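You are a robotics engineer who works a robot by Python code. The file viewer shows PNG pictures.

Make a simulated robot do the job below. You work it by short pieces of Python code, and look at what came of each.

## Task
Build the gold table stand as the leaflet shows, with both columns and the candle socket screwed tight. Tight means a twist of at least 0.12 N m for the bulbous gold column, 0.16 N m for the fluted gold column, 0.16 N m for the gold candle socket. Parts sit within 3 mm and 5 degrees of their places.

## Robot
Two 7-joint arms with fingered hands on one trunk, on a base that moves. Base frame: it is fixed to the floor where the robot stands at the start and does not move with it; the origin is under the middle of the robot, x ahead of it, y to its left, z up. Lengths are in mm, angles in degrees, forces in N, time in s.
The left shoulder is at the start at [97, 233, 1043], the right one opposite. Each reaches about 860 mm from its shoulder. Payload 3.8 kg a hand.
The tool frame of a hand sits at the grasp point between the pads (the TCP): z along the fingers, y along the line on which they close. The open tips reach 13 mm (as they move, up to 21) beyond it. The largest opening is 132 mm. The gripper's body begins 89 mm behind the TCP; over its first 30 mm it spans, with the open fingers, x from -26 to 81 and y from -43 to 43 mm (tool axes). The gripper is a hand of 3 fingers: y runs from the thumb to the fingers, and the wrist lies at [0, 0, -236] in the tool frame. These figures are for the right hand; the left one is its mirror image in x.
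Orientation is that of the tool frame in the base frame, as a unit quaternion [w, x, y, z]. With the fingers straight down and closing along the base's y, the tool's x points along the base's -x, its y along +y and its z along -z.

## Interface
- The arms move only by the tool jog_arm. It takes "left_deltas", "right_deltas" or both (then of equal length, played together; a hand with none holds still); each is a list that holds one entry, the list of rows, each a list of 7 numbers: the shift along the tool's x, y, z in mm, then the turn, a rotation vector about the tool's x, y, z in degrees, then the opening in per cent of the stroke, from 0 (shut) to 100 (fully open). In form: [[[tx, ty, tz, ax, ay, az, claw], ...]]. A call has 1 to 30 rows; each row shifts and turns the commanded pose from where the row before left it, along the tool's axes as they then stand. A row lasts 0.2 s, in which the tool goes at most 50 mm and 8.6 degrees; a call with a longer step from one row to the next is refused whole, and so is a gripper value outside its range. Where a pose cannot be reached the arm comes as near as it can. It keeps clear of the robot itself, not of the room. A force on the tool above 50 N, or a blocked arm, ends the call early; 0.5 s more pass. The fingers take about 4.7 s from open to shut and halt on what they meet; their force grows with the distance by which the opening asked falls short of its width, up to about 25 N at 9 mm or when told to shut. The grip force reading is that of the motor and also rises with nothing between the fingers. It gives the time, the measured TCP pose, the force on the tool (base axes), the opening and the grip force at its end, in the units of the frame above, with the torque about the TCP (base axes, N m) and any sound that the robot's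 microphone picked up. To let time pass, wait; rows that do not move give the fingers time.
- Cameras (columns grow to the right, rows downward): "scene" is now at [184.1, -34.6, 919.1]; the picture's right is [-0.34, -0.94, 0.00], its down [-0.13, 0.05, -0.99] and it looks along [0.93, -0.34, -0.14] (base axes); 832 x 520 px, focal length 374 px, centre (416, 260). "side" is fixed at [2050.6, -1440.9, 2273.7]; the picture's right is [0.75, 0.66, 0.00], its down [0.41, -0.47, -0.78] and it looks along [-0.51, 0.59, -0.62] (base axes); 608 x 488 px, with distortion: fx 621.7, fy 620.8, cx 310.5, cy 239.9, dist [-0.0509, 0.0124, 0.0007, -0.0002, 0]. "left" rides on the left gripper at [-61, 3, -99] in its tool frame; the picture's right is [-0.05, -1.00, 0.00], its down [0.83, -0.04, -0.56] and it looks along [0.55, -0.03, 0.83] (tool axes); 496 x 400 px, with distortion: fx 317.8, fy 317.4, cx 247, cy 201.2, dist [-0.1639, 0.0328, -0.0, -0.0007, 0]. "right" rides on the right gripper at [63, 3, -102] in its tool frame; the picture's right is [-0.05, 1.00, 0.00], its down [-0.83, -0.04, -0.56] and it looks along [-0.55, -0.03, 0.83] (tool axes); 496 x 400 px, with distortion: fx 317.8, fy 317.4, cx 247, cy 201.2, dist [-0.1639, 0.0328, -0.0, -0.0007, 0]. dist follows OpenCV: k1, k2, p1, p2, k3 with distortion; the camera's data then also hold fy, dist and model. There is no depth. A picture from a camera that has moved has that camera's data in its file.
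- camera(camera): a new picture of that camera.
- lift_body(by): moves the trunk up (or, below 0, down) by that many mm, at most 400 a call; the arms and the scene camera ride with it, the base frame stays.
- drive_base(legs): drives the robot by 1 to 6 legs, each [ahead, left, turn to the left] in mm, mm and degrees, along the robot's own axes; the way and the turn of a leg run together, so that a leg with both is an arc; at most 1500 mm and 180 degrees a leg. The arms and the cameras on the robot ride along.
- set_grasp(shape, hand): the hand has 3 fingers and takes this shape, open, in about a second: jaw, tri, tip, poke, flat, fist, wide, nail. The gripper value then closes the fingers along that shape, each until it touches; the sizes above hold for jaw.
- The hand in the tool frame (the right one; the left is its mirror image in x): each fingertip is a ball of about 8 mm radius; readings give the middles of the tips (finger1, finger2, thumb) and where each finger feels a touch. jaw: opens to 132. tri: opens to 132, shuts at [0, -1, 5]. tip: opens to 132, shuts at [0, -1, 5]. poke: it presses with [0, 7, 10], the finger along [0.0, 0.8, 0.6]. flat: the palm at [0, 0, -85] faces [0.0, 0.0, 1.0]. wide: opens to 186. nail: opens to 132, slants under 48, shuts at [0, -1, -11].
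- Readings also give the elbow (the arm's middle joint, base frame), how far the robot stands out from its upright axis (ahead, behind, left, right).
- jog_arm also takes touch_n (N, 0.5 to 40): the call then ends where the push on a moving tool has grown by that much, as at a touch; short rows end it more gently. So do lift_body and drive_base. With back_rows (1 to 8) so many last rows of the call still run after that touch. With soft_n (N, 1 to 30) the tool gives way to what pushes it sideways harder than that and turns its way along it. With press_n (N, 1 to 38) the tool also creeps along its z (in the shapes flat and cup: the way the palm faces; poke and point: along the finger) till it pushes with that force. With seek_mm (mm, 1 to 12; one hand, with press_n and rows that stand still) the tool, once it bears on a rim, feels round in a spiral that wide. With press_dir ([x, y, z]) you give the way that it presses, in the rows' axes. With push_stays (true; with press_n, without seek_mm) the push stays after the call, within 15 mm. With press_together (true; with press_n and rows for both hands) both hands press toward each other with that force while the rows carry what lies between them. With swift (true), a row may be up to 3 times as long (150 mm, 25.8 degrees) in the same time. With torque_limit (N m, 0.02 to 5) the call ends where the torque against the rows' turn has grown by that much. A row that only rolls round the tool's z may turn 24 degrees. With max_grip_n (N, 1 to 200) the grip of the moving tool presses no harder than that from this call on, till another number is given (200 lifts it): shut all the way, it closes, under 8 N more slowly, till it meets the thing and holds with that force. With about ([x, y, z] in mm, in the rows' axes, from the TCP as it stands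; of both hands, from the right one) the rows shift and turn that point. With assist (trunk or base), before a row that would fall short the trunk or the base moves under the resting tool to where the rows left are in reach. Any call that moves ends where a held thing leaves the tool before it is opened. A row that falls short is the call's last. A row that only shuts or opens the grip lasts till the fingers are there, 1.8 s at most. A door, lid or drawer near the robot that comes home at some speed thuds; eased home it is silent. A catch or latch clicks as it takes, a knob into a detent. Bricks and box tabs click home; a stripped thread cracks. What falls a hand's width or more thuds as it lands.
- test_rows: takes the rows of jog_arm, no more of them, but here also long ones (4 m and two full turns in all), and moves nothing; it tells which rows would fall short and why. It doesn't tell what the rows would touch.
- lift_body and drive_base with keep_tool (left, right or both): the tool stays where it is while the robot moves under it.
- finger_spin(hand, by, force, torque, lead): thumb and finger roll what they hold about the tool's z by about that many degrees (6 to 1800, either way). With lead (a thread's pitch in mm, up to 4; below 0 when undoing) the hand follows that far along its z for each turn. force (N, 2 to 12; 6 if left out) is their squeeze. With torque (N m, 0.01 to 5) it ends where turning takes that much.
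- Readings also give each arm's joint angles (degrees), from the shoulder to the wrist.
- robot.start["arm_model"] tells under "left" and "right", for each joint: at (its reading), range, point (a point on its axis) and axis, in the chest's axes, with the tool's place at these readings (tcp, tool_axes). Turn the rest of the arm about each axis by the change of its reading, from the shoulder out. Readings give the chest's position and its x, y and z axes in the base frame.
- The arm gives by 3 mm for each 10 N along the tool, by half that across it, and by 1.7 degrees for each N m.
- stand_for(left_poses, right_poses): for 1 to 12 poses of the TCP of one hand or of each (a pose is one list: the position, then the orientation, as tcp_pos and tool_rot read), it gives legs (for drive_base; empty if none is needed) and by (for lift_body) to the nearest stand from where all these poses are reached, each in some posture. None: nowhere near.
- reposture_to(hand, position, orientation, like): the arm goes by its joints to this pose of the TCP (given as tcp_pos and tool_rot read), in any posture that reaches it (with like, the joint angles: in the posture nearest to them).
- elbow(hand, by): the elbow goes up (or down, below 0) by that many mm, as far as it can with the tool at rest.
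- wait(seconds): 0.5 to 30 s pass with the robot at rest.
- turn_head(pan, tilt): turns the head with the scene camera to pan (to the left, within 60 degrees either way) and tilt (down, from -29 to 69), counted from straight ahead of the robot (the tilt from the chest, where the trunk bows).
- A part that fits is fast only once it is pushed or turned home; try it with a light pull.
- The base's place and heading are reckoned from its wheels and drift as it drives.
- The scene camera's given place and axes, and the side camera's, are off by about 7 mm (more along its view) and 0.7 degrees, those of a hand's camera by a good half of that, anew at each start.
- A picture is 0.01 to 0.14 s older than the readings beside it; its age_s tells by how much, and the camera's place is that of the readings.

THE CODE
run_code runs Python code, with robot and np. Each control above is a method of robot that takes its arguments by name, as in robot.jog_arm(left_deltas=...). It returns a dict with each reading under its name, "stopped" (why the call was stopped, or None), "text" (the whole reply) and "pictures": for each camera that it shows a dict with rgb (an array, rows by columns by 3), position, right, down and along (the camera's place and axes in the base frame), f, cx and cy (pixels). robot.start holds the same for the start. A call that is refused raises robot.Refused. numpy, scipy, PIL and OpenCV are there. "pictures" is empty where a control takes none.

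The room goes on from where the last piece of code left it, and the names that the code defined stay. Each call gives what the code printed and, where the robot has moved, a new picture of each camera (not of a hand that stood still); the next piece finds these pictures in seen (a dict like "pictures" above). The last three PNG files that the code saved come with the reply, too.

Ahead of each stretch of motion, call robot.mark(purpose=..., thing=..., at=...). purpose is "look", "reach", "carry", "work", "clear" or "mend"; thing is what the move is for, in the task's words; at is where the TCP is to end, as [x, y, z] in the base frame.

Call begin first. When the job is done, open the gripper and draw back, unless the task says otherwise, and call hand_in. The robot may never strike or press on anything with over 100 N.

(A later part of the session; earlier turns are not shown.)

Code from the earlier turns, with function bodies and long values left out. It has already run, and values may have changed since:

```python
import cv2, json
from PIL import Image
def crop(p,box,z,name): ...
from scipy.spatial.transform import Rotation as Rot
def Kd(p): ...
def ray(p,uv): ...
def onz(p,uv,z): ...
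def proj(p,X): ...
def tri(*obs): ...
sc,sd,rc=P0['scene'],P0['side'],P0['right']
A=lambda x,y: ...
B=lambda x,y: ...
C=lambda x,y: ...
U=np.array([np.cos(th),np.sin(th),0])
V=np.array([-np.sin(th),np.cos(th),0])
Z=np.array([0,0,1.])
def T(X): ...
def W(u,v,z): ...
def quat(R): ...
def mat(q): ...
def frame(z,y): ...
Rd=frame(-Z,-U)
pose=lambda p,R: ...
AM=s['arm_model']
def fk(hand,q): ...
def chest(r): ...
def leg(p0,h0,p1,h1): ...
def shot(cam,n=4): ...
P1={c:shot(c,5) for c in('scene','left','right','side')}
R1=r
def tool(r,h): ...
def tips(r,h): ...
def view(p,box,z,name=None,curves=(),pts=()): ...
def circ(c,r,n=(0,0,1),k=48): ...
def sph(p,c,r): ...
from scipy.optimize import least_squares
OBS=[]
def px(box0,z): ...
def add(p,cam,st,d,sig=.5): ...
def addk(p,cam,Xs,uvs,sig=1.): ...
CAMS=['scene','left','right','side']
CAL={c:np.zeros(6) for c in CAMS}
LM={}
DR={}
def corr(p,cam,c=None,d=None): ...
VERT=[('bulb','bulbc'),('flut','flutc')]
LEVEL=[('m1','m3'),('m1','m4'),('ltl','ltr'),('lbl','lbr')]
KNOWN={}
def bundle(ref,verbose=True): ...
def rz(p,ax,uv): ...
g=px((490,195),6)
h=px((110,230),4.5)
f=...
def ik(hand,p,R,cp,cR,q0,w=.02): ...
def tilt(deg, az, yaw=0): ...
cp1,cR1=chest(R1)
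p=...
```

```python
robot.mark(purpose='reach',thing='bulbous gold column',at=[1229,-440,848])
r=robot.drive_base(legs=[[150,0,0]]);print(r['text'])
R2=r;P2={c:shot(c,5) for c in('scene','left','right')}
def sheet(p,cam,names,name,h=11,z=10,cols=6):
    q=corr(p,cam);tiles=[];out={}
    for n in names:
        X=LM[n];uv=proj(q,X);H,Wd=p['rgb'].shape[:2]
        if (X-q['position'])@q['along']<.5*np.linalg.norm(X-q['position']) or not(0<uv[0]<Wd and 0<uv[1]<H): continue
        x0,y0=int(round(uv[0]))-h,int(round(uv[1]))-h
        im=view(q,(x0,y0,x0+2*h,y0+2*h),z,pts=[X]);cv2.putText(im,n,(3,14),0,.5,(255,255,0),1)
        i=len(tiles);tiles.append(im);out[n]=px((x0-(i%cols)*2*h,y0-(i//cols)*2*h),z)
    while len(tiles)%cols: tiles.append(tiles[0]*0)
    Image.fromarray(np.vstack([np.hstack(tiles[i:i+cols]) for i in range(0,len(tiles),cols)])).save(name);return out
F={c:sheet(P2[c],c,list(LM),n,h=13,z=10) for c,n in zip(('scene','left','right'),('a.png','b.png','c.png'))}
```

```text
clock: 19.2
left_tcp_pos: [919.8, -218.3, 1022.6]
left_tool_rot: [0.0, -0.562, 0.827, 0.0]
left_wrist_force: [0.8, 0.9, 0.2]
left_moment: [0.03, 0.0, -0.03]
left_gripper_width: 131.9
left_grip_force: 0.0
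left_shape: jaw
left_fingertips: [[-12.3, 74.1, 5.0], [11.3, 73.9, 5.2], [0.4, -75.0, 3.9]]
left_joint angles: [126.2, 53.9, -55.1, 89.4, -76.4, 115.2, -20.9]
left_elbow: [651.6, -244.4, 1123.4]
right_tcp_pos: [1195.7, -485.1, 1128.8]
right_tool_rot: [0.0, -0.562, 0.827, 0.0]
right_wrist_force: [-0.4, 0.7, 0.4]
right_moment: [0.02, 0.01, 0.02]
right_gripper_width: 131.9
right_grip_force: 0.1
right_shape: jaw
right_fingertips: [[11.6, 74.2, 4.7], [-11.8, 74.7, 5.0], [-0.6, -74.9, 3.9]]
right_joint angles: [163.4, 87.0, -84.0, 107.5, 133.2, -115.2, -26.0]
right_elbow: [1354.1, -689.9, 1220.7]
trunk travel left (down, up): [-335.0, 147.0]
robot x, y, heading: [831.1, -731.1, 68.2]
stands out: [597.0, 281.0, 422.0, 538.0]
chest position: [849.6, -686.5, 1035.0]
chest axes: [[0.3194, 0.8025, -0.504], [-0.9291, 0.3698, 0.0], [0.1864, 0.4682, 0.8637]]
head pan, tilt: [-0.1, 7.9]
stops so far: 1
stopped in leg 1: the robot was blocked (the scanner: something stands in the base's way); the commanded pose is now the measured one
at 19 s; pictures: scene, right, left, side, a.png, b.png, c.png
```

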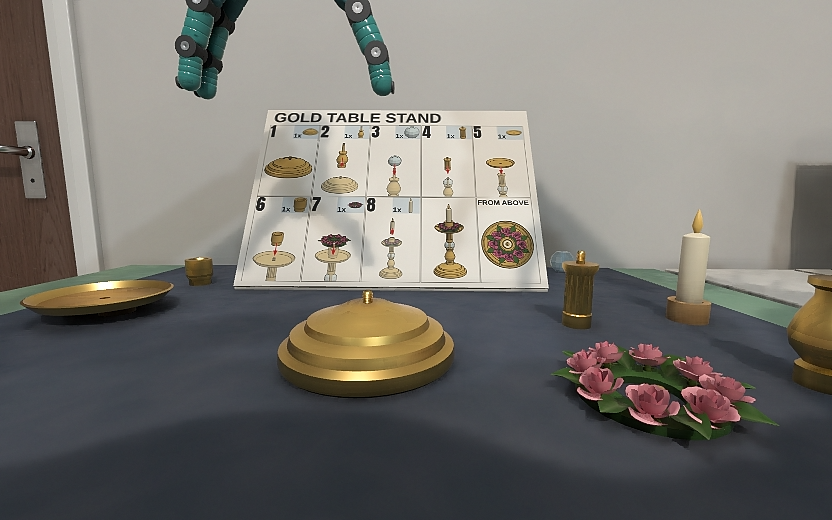

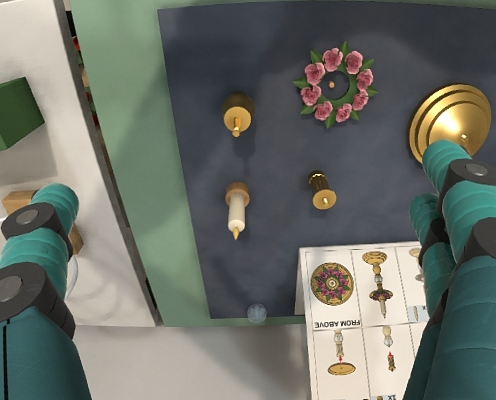

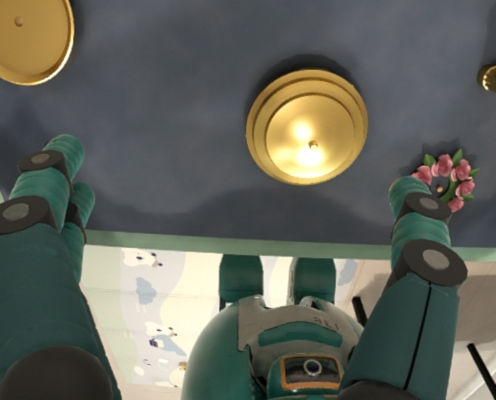

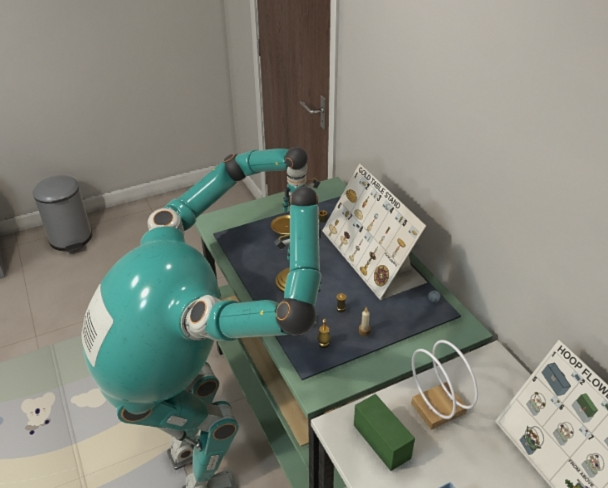

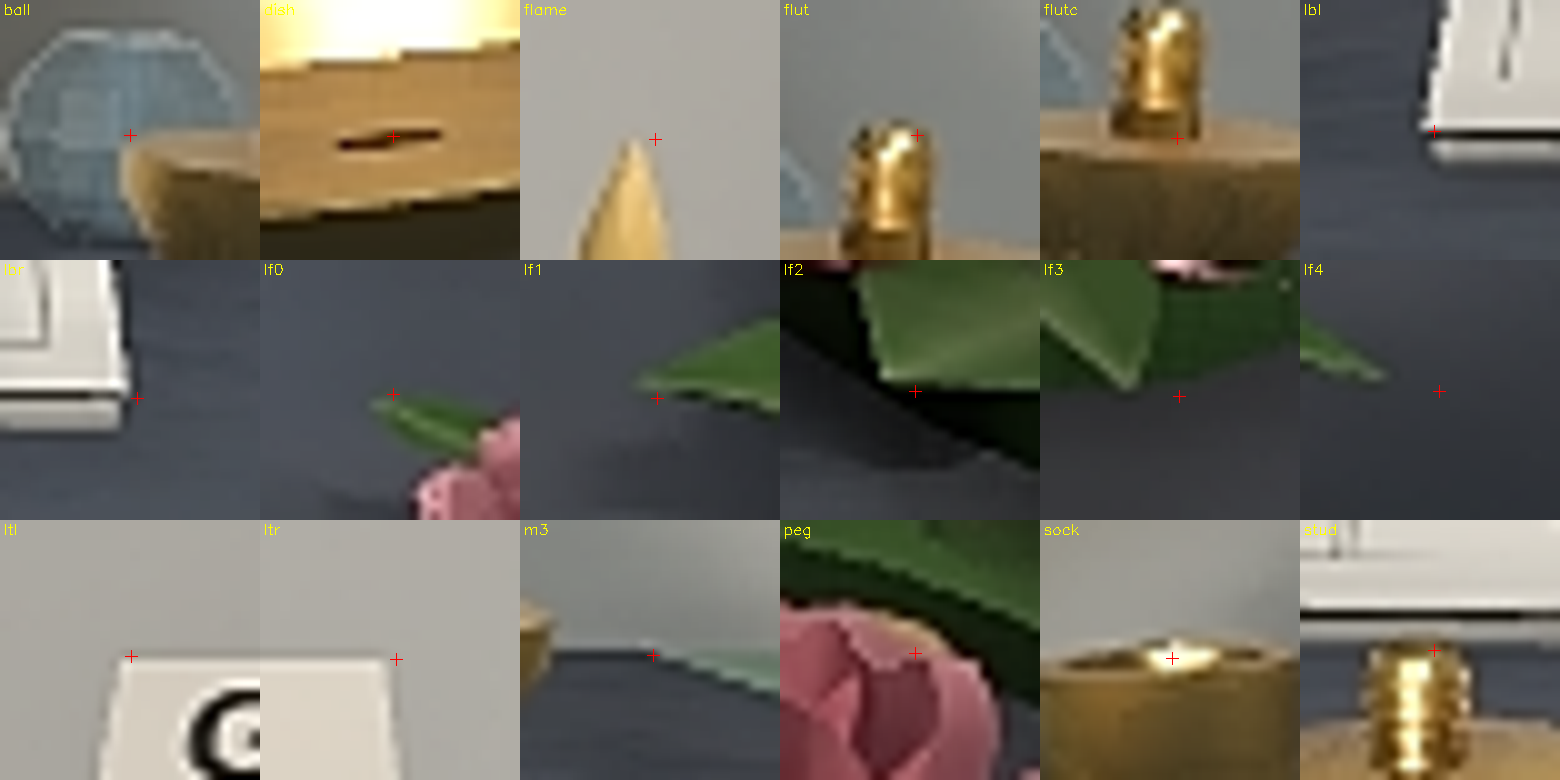

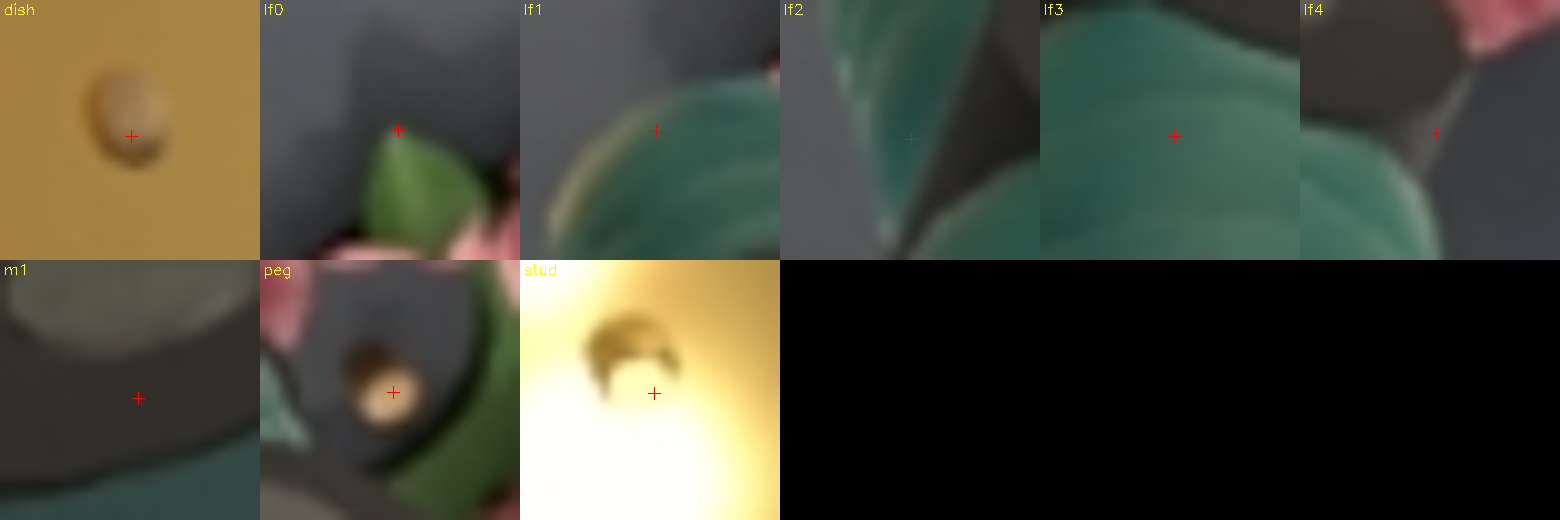

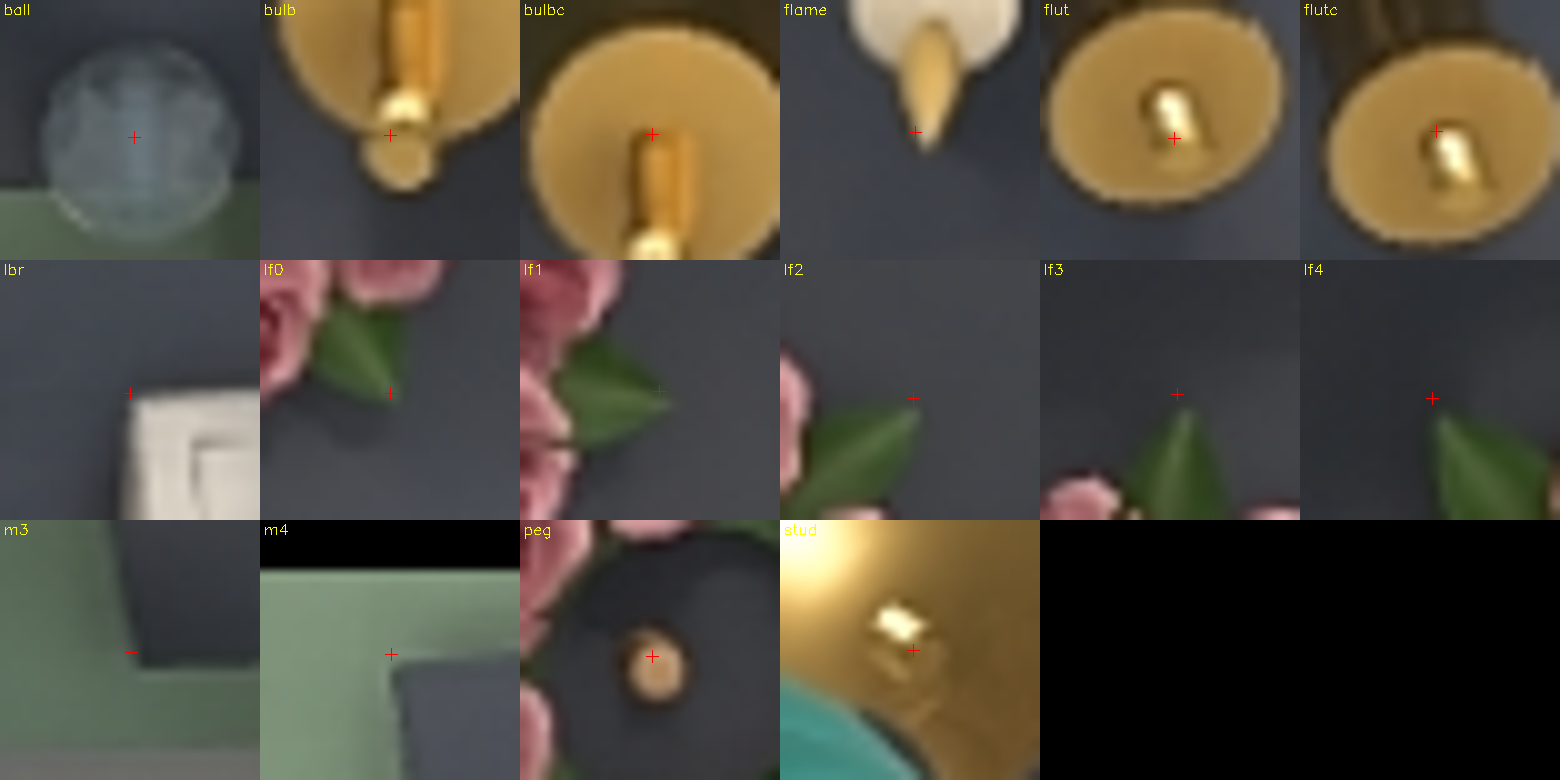

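```python
def adds(P,F,cam,st,d,sig=.5): add(P[cam],cam,st,{n:F[cam][n](*xy) for n,xy in d.items()},sig)
adds(P2,F,'scene',2,dict(ball=(120,138),dish=(390,140),flame=(636,136),flut=(893,124),flutc=(1156,137),lbl=(1422,130),lbr=(130,392),lf0=(369,402),lf1=(634,385),lf2=(881,381),lf3=(1133,391),lf4=(1388,380),ltl=(122,658),ltr=(384,661),m3=(645,650),sock=(1168,658),stud=(1418,648)))
adds(P2,F,'left',2,dict(dish=(127,118),lf0=(393,130),peg=(390,396),stud=(642,391)))
adds(P2,F,'right',2,dict(ball=(140,143),bulb=(402,159),bulbc=(662,154),flame=(926,154),flut=(1181,155),flutc=(1445,144),lbr=(131,398),lf0=(398,405),lf1=(674,403),lf2=(921,407),lf3=(1188,406),lf4=(1437,410),m3=(139,668),m4=(391,665),peg=(658,671),stud=(917,668)))
bundle(2)
cp,cR=chest(R2)
for hand,n,p,R in [('right','ball35',LM['ball'],tilt(35,95)),('right','ball40',LM['ball'],tilt(40,95)),('right','bulb',W(839,154,848),tilt(0,0,140)),('right','place',W(539,191,890),tilt(0,0,160)),('left','hold',W(487,191,840),tilt(50,0))]:
    q,e,pts=ik(hand,p,R,cp,cR,np.array(R2[hand+'_joint angles']));print(hand,n,q.round(),round(e,1),'elbow',T(pts[3]),'wrist',T(pts[5]))
```

```text
scene [-3.25 -4.41  2.71 -0.6  -0.43 -0.43] [1.06 0.64 0.63 0.06 0.16 0.07]
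left [  3.32  -0.3  -14.51   0.19  -0.12  -0.37] [0.69 0.73 0.69 0.2  0.14 0.13]
right [ 0.21 -4.45  5.48 -0.25  0.17 -0.18] [0.54 0.51 0.61 0.11 0.1  0.14]
side [ 0.03  0.25 -1.37 -0.26 -0.09 -0.02] [4.9  4.75 7.28 0.17 0.34 0.35]
drift 0 [6.34 0.82 0.53]
drift 1 [-0.29  1.01  0.07]
drift S [ 6.54 -6.71  0.58]
ball [1375.6  -39.5  825.6] [820.6 580.4 825.6] [1.6 2.4 1.3]
bulb [1228.8 -437.   922.6] [837.8 157.  922.6] [0.7 0.7 0.8]
bulbc [1228.9 -437.   879.2] [837.9 157.  879.2] [0.7 0.7 0.8]
dish [739.1 -88.  826.6] [251.6 291.  826.6] [0.9 1.2 0.8]
flame [1290.8 -309.5  921.2] [846.1 298.5 921.2] [0.9 1.1 0.8]
flut [1171.1 -284.5  881.6] [725.9 275.6 881.6] [0.6 0.8 0.7]
flutc [1171.1 -284.5  869.3] [725.9 275.6 869.3] [0.7 0.8 0.7]
lbl [850.8  -7.7 814.2] [323.8 408.1 814.2] [0.9 1.6 0.8]
lbr [1240.8 -164.5  814.4] [744.1 413.2 814.4] [1.  1.4 0.9]
lf0 [1090.4 -353.   820.9] [677.8 181.4 820.9] [0.7 0.7 0.8]
lf1 [1056.4 -380.2  820.7] [656.8 143.2 820.7] [0.7 0.7 0.7]
lf2 [1050.6 -423.2  820.9] [668.  101.3 820.9] [0.7 0.7 0.7]
lf3 [1078.  -457.3  820.7] [706.4  80.3 820.7] [0.8 0.7 0.7]
lf4 [1120.7 -462.5  820.9] [747.7  91.9 820.9] [0.8 0.7 0.8]
ltl [ 906.5  129.2 1074.1] [ 322.7  555.9 1074.1] [1.2 1.8 0.8]
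ltr [1296.4  -24.6 1074.3] [ 741.7  563.7 1074.3] [1.6 2.  0.8]
m1 [ 545.8 -292.   808.7] [151.5  28.4 808.7] [2.3 2.1 1.1]
m3 [1482.9  -42.8  808.8] [920.9 618.6 808.8] [2.  2.6 1.1]
m4 [1267.6 -581.4  808.7] [929.1  38.6 808.7] [1.1 0.9 1.2]
peg [1109.5 -411.2  817. ] [717.8 135.  817. ] [0.7 0.7 0.8]
sock [804.2  46.  845.7] [260.2 439.7 845.7] [1.1 1.6 0.9]
stud [ 965.3 -289.1  860.6] [537.7 192.3 860.6] [0.5 0.7 0.6]
rms 0.59 [('right', 1, 'flut', [0.2, 1.4])]
right ball35 [ 119.   42. -100.   30.  107.  -47.  -74.] 0.0 elbow [ 872.3  150.7 1051.7] wrist [ 832.4  445.3 1019.1]
right ball40 [ 119.   48. -101.   43.   98.  -39.  -63.] 0.0 elbow [ 903.8  143.2 1059.8] wrist [ 833.8  429.1 1006.6]
right bulb [ 134.   92. -101.  128.  103.  -77. -169.] 0.0 elbow [1081.4  -11.3 1142.5] wrist [ 839.   154.  1084.3]
right place [ 140.   39.  -91.   96.  112.  -80. -166.] 0.0 elbow [ 829.6  131.9 1165.5] wrist [ 539.   191.  1126.3]
left hold [ 71.  74. -38. 117. -67.  56. -44.] 0.0 elbow [ 80.6  -4.  966.5] wrist [305.9 191.  991.9]
at 19 s; pictures: none, as the robot has not moved
```

```python
from scipy.spatial.transform import Slerp
from scipy.interpolate import BSpline
last=R2;CLAW={'left':100.,'right':100.}
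def pc(w): return float(np.clip(w/1.32,0,100))
def curve(pts,k=400):
    pts=np.array(pts,float);d=min(2,len(pts)-1);n=len(pts)
    t=np.r_[[0]*d,np.linspace(0,1,n-d+1),[1]*d];c=BSpline(t,pts,d)(np.linspace(0,1,k))
    L=np.r_[0,np.cumsum(np.linalg.norm(np.diff(c,axis=0),axis=1))];return c,L
def ease(t,a=.22):
    t=np.clip(t,0,1);v=1/(1-a)
    return np.where(t<a,v*t*t/(2*a),np.where(t>1-a,1-v*(1-t)**2/(2*a),v*(t-a/2)))
def plan(hand,pts,R=None,w=None,n=None,step=35,rstep=8.3,rwin=(0,1),wwin=(0,1),Rf=None,start=None):
    p0,R0=start or tool(last,hand);c,L=curve([p0]+list(pts))
    if Rf is None:
        rv=Rot.from_matrix((R0 if R is None else R)@R0.T).as_rotvec();Rf=lambda t:Rot.from_rotvec(rv*t).as_matrix()@R0
    ang=sum(np.degrees(Rot.from_matrix(Rf((i+1)/20)@Rf(i/20).T).magnitude()) for i in range(20))
    if n is None: n=int(max(2,np.ceil(1.29*L[-1]/step),np.ceil(1.29*ang/rstep/(rwin[1]-rwin[0]))))
    c0=CLAW[hand];c1=c0 if w is None else pc(w);out=[]
    for i in range(1,n+1):
        t=i/n;sL=float(ease(t))*L[-1]
        p=np.array([np.interp(sL,L,c[:,j]) for j in range(3)])
        out.append((p,Rf(float(ease((t-rwin[0])/(rwin[1]-rwin[0])))),c0+(c1-c0)*float(np.clip((t-wwin[0])/(wwin[1]-wwin[0]),0,1))))
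    return out
def rows(hand,path):
    p,R=tool(last,hand);out=[]
    for q,S,c in path:
        out.append([*map(float,R.T@(q-p)),*map(float,np.degrees(Rot.from_matrix(R.T@S).as_rotvec())),float(c)]);p,R=q,S
    return out
def show(r,hands):
    for h in hands:
        p,R=tool(r,h)
        print(h,'T',T(p),'z',(np.array([U,V,Z])@R[:,2]).round(3),'F',r[h+'_wrist_force'],'M',r[h+'_moment'],'w',r[h+'_gripper_width'],'g',r[h+'_grip_force'],'\n   tips',r[h+'_fingertips'],'q',r[h+'_joint angles'])
    skip=('clock','left_tcp','left_tool','left_wrist_force:','left_moment:','left_grip','left_shape','left_fingertips','left_joint','left_elbow','trunk','robot x','stands','chest','head','stops so')
    skip=skip+tuple(x.replace('left','right') for x in skip)
    for l in r['text'].split('\n'):
        if not l.startswith(skip): print('  >',l)
def jog(left=None,right=None,quiet=False,**kw):
    global last
    a={h+'_deltas':[x] for h,x in(('left',left),('right',right)) if x is not None}
    last=robot.jog_arm(**a,**kw)
    for k,x in a.items(): CLAW[k[:-7]]=x[0][-1][6]
    if not quiet or last['stopped']: show(last,[k[:-7] for k in a])
    return last
def go(left=None,right=None,**kw):
    rs={h:rows(h,x) for h,x in(('left',left),('right',right)) if x is not None};n=len(next(iter(rs.values())))
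    for i in range(0,n,30):
        r=jog(**{h:x[i:i+30] for h,x in rs.items()},quiet=i+30<n,**kw)
        if r['stopped']: break
    return r
def test(left=None,right=None):
    k=lambda x:x if len(x)<=30 else x[::-1][::2][::-1]
    print(robot.test_rows(**{h+'_deltas':[rows(h,k(x))] for h,x in(('left',left),('right',right)) if x is not None})['text'])
def at(n,z): return np.array([*(LM[n][:2] if isinstance(n,str) else n[:2]),z],float)
def mark(pu,th,p): robot.mark(purpose=pu,thing=th,at=[round(float(x),1) for x in p])
Rhold=tilt(60,0);phold=at('stud',849)-53.5*U
pr=plan('right',[at('bulb',1010),at('bulb',905)],tilt(0,0,130),w=62,n=25,rwin=(0,.9),wwin=(0,.7))
pl=plan('left',[phold-25*U+110*Z,phold+25*Z-3*U],Rhold,w=0,n=25,wwin=(0,.9))
test(pl,pr)
```

```text
every row is in reach
left fingertips at the last pose, as now bent (base frame): [[888.0, -244.0, 807.0], [878.0, -266.0, 807.0], [951.0, -283.0, 936.0]]
right fingertips at the last pose, as now bent (base frame): [[1262.0, -504.0, 901.0], [1239.0, -511.0, 901.0], [1206.0, -365.0, 902.0]]
at 19 s; pictures: scene, side
```

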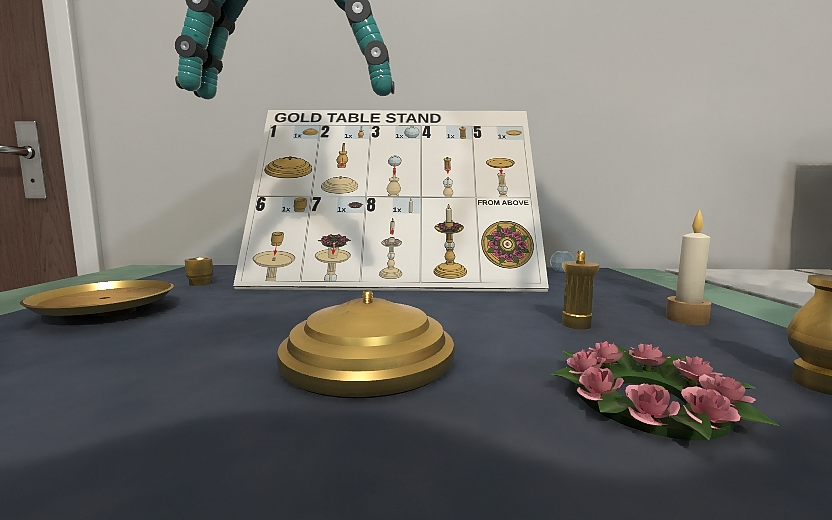

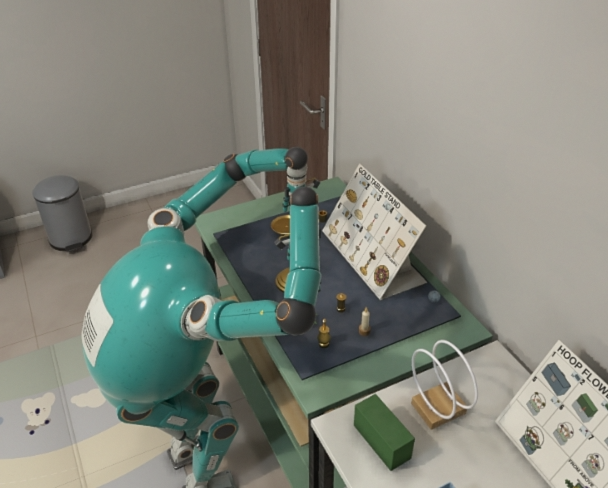

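```python
mark('reach','bulbous gold column',at('bulb',850))
r=go(pl,pr)
R3=r;P3={c:shot(c,4) for c in('scene','left','right')}
print(r['chest position'],T(r['left_elbow']),T(r['right_elbow']))
q=corr(P3['right'],'right');view(q,(60,0,440,280),4,'a.png',[sph(q,t,8) for t in tips(r,'right')]+[circ(LM['bulbc'],14.7),circ(at('bulb',843),20.4)],[LM['bulb']])
q=corr(P3['scene'],'scene');view(q,(100,170,480,420),4,'b.png',[sph(q,t,8) for t in tips(r,'left')],[LM['stud']])
q=corr(P3['left'],'left');view(q,(0,60,400,340),4,'c.png',[sph(q,t,8) for t in tips(r,'left')]+[circ(at('stud',821),64),circ(at('stud',831),56),circ(at('stud',839),45)],[LM['stud']])
```

```text
left T [481.3 192.7 872.3] z [ 0.867 -0.    -0.498] F [-0.3, -0.8, 0.4] M [-0.02, 0.02, 0.01] w 0.0 g 5.4 
   tips [[-11.5, 3.3, 3.8], [12.1, 4.1, 4.2], [0.0, -1.1, 2.5]] q [74.6, 82.3, -45.4, 115.4, -45.7, 46.9, -60.9]
right T [837.4 156.9 905. ] z [ 0.002  0.001 -1.   ] F [-0.3, 0.1, -0.3] M [0.02, 0.0, -0.01] w 61.6 g 0.2 
   tips [[11.8, 38.7, 5.6], [-12.4, 39.4, 6.0], [0.9, -39.7, 4.0]] q [126.9, 92.4, -80.8, 124.8, 108.8, -89.6, -158.5]
  > left joints allow a turn about the tool's z of: [130.0, -290.0]
  > right joints allow a turn about the tool's z of: [330.0, -10.0]
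[849.6, -686.5, 1035.1] [  64.8  -19.8 1006.2] [1084.7  -11.3 1136.3]
at 25 s; pictures: scene, right, left, side, a.png, b.png, c.png
```

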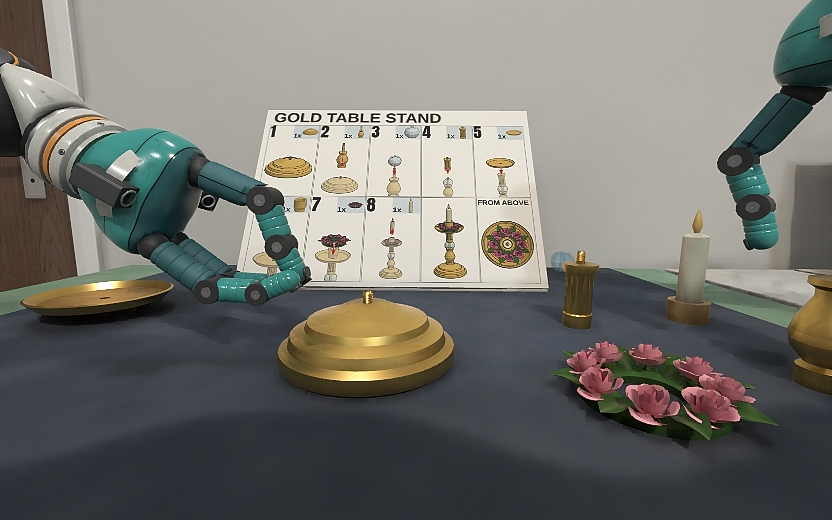

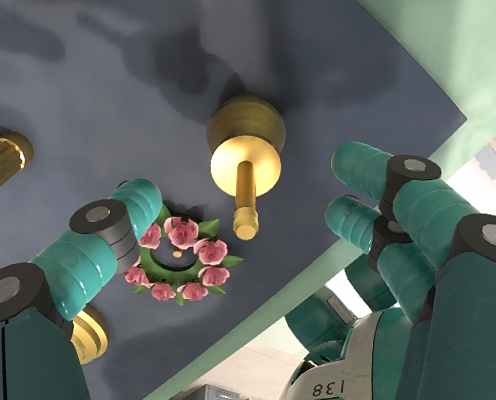

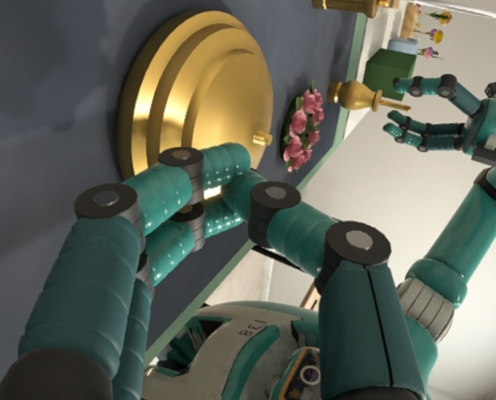

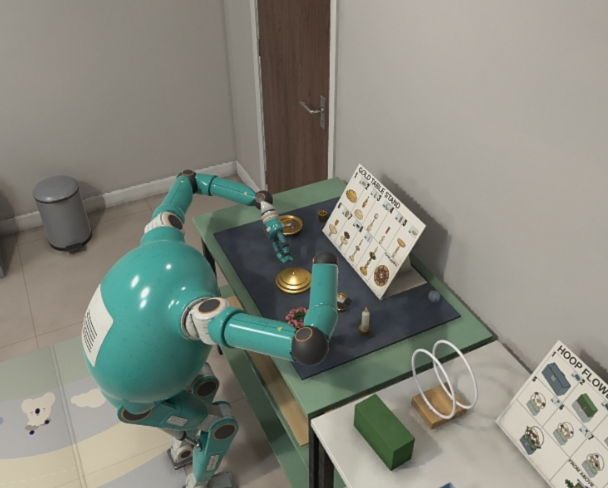

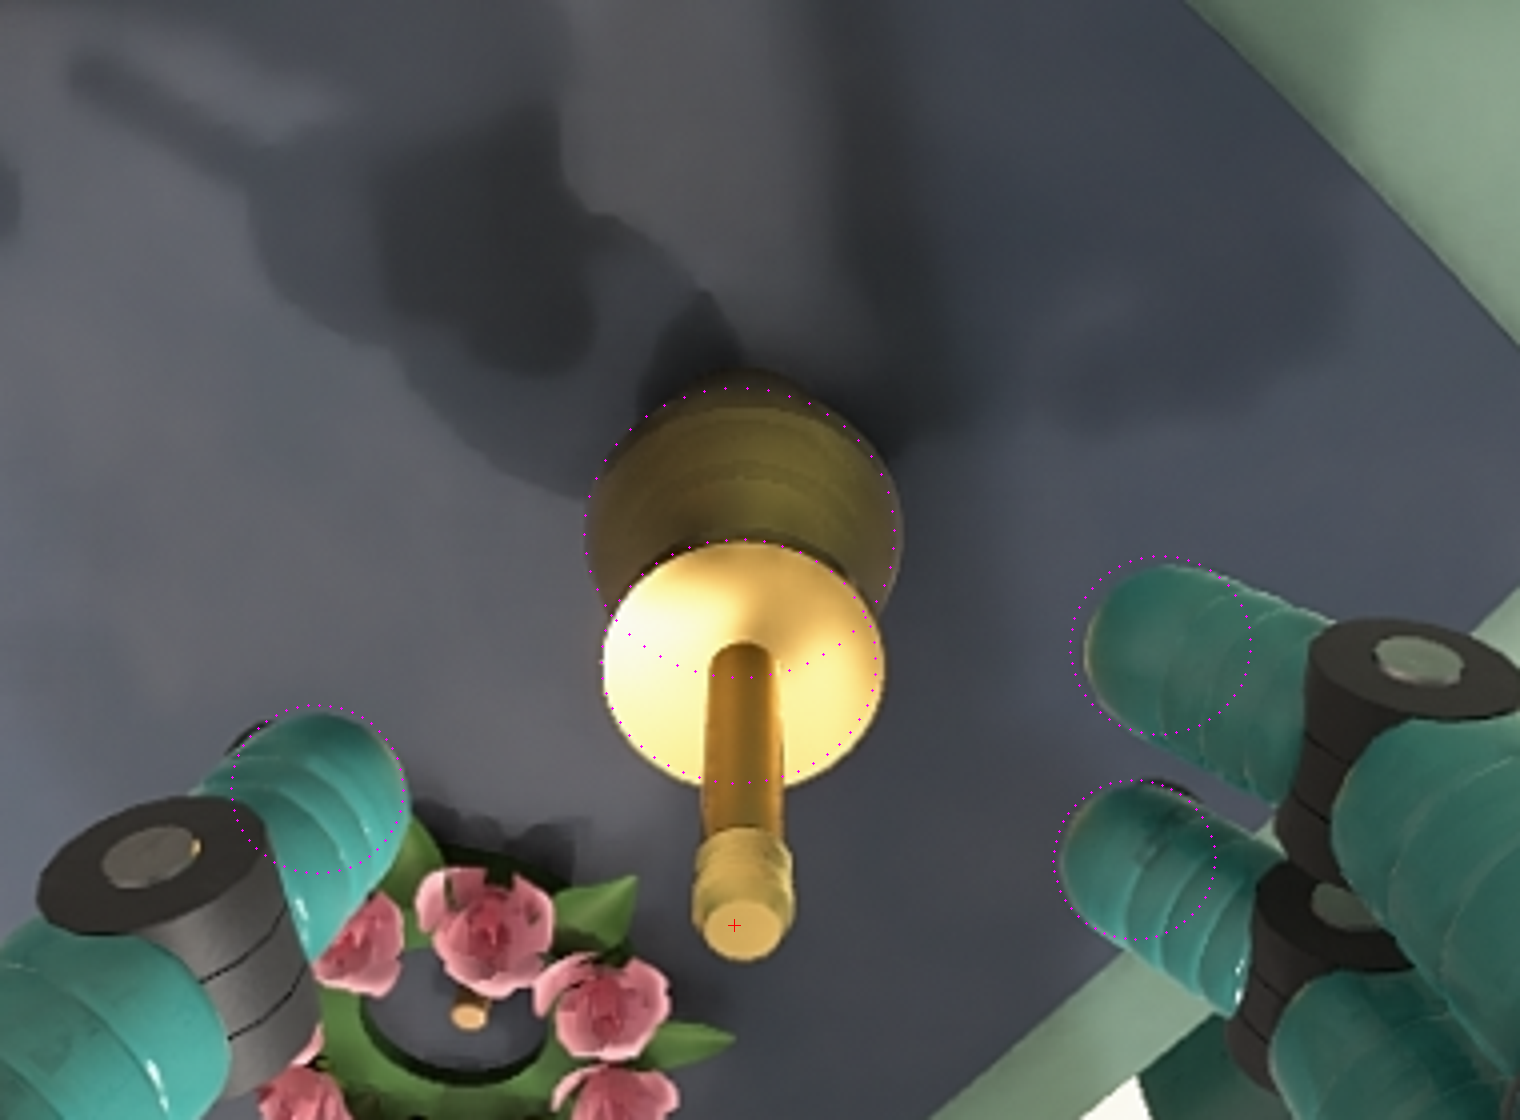

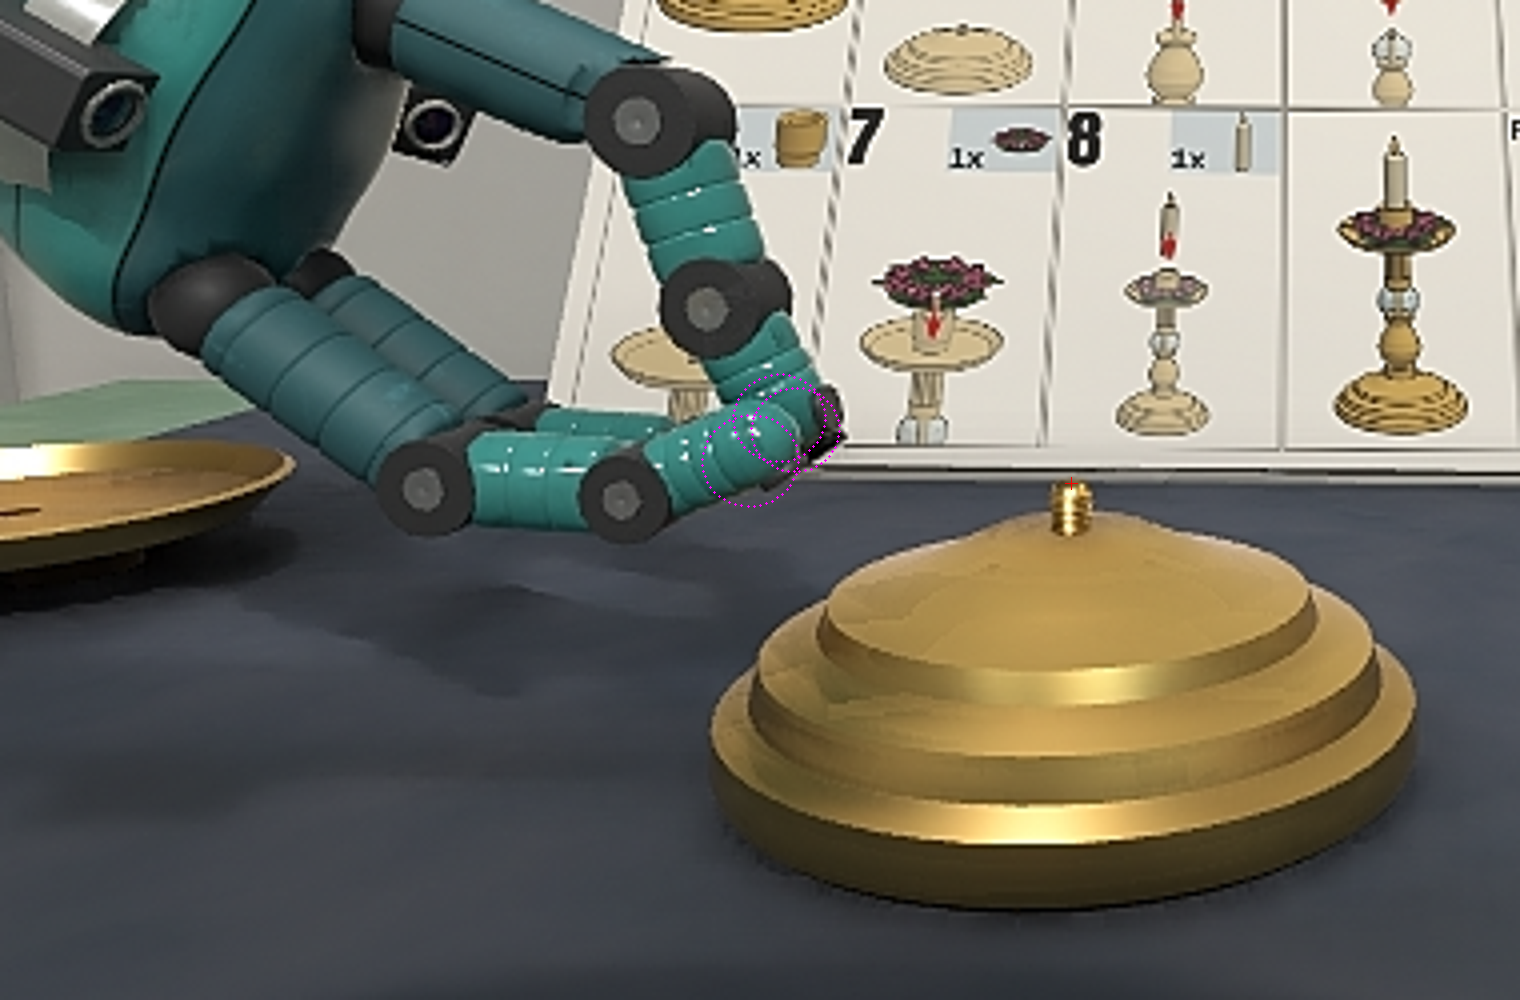

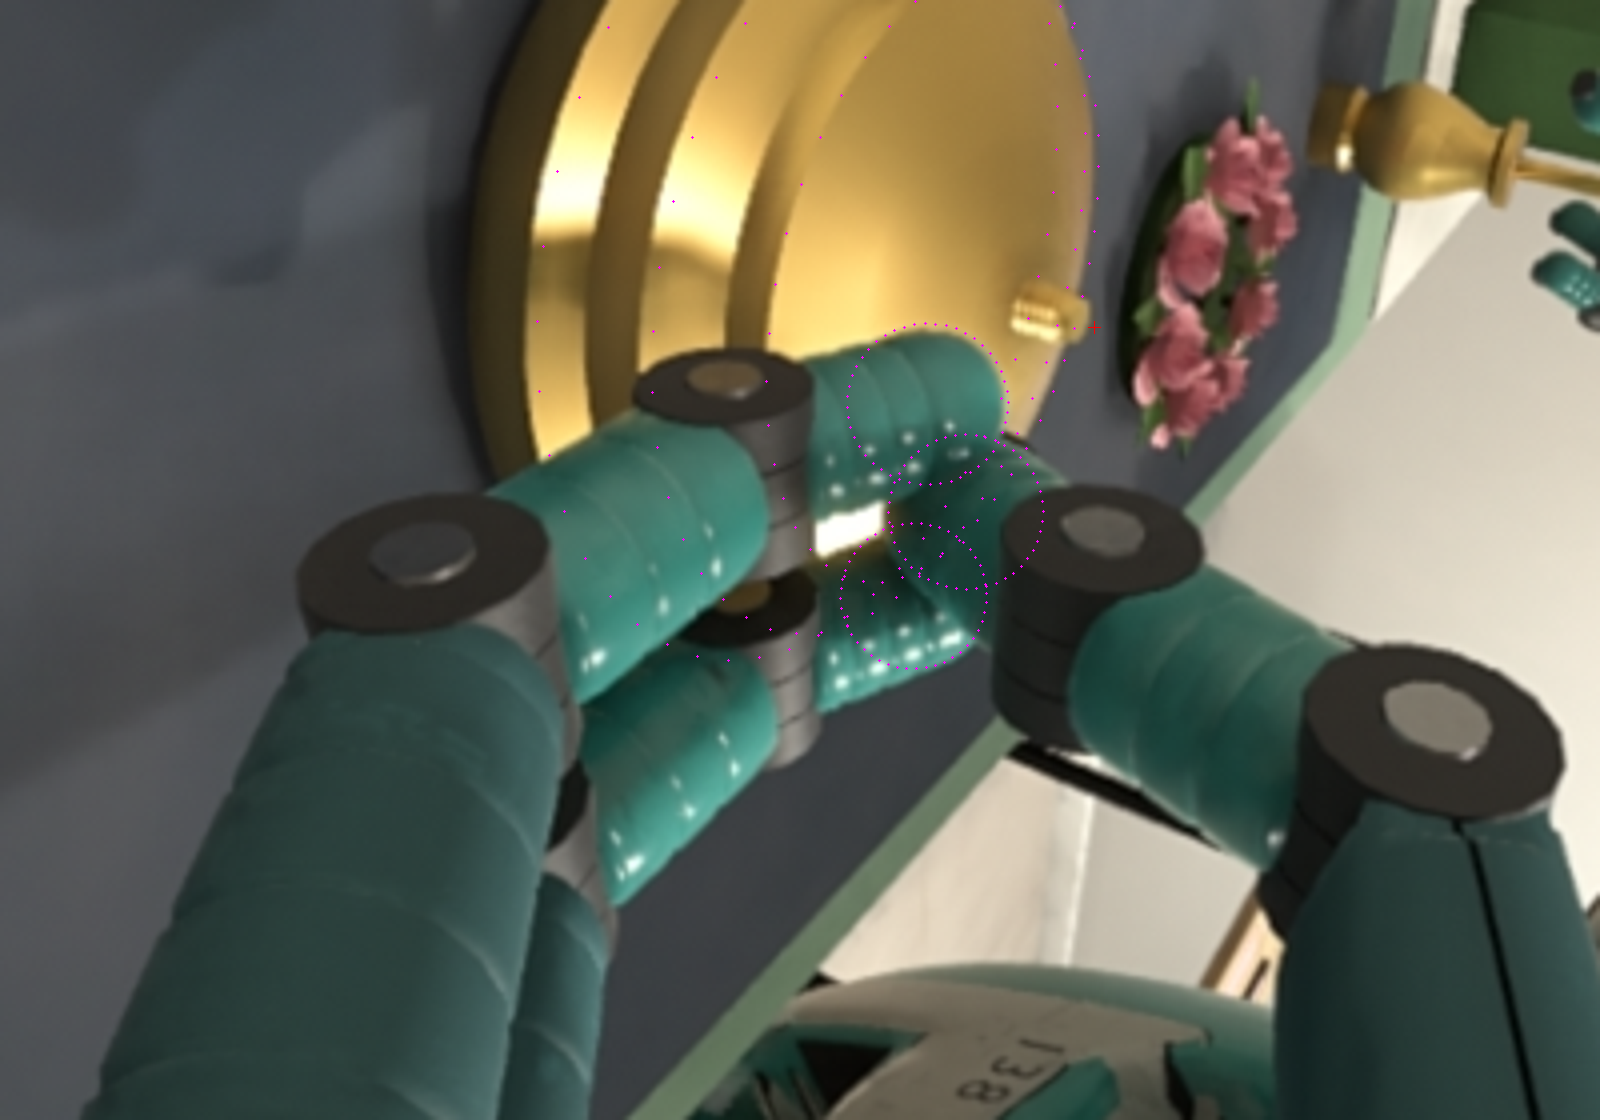

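```python
f=px((60,0),4)
add(P3['right'],'right',2,dict(bulb=f(744,930),bulbc=f(744,668),peg=f(469,1016),lf4=f(638,875),lf3=f(736,1039),m4=(467,119)),.8)
addk(P3['right'],'right',tips(R3,'right'),[f(1170,650),f(1139,859),f(325,792)],1.5)
f=px((0,60),4)
add(P3['left'],'left',2,dict(stud=f(1073,316),bulbc=f(1514,164)),.8)
addk(P3['left'],'left',tips(R3,'left'),[f(926,407),None,None],1.5)
f=px((100,170),4)
addk(P3['scene'],'scene',tips(R3,'left'),[None,f(755,445),None],1.)
q=corr(P3['scene'],'scene');view(q,(700,140,832,280),7,'a.png',[sph(q,t,8) for t in tips(r,'right')])
q=corr(P3['left'],'left');view(q,(320,60,460,160),9,'b.png',[sph(q,t,8) for t in tips(r,'right')],[LM['bulb'],LM['bulbc']])
bundle(2)
```

```text
scene [-3.19 -3.31  2.17 -0.56 -0.43 -0.45] [0.83 0.53 0.41 0.06 0.12 0.06]
left [  3.73  -0.2  -14.53   0.26  -0.17  -0.42] [0.56 0.62 0.66 0.18 0.12 0.11]
right [ 0.02 -4.88  5.49 -0.29  0.11 -0.21] [0.37 0.34 0.48 0.08 0.08 0.1 ]
side [ 0.03 -0.07 -2.55 -0.23 -0.08 -0.03] [4.91 4.74 7.36 0.16 0.35 0.35]
drift 0 [4.73 1.53 0.51]
drift 1 [-0.44  0.99  0.06]
drift S [ 8.24 -8.65  0.56]
ball [1376.6  -38.9  824.9] [821.2 581.3 824.9] [1.4 1.9 1.2]
bulb [1229.  -437.3  922.4] [838.1 156.8 922.4] [0.3 0.3 0.6]
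bulbc [1229.1 -437.3  878.5] [838.2 156.9 878.5] [0.3 0.3 0.6]
dish [738.5 -87.4 825.6] [250.8 291.3 825.6] [0.7 1.1 0.7]
flame [1291.5 -309.6  920.6] [846.7 298.8 920.6] [0.7 0.7 0.7]
flut [1171.6 -284.5  880.8] [726.3 275.8 880.8] [0.5 0.6 0.6]
flutc [1171.6 -284.4  868.5] [726.3 275.9 868.5] [0.5 0.6 0.6]
lbl [850.5  -6.9 813.2] [323.3 408.7 813.2] [0.8 1.5 0.7]
lbr [1241.5 -164.1  813.6] [744.6 413.8 813.6] [0.9 1.1 0.7]
lf0 [1090.9 -353.   819.8] [678.2 181.6 819.8] [0.5 0.5 0.6]
lf1 [1056.9 -380.2  819.5] [657.2 143.4 819.5] [0.5 0.5 0.6]
lf2 [1051.  -423.3  819.7] [668.4 101.3 819.7] [0.5 0.5 0.6]
lf3 [1078.7 -457.5  819.3] [707.1  80.4 819.3] [0.5 0.4 0.6]
lf4 [1121.6 -462.6  819.4] [748.6  92.2 819.4] [0.6 0.4 0.6]
ltl [ 906.3  130.5 1073.9] [ 322.   557.  1073.9] [1.1 1.6 0.8]
ltr [1297.1  -24.  1074.1] [ 742.1  564.6 1074.1] [1.5 1.7 0.8]
m1 [ 544.5 -291.7  807.9] [150.2  28.2 807.9] [2.2 2.1 0.8]
m3 [1484.2  -42.1  808. ] [921.8 619.8 808. ] [1.7 1.9 0.9]
m4 [1268.1 -581.7  807.9] [929.7  38.5 807.9] [0.5 0.6 0.8]
peg [1109.8 -411.3  816.2] [718.1 135.  816.2] [0.5 0.5 0.6]
sock [803.8  47.  844.7] [259.4 440.5 844.7] [0.9 1.5 0.7]
stud [ 965.6 -288.7  859.3] [537.8 192.8 859.3] [0.4 0.6 0.5]
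rms 4.58 [('right', 1, 'flut', [0.1, 1.3]), ('right', 2, 'lf4', [24.0, 38.7]), ('right', 2, 'lf3', [-18.3, 31.2]), ('left', 2, 'stud', [3.0, 1.6]), ('scene', None, 'tip', [-0.8, 2.6])]
at 25 s; pictures: a.png, b.png
```

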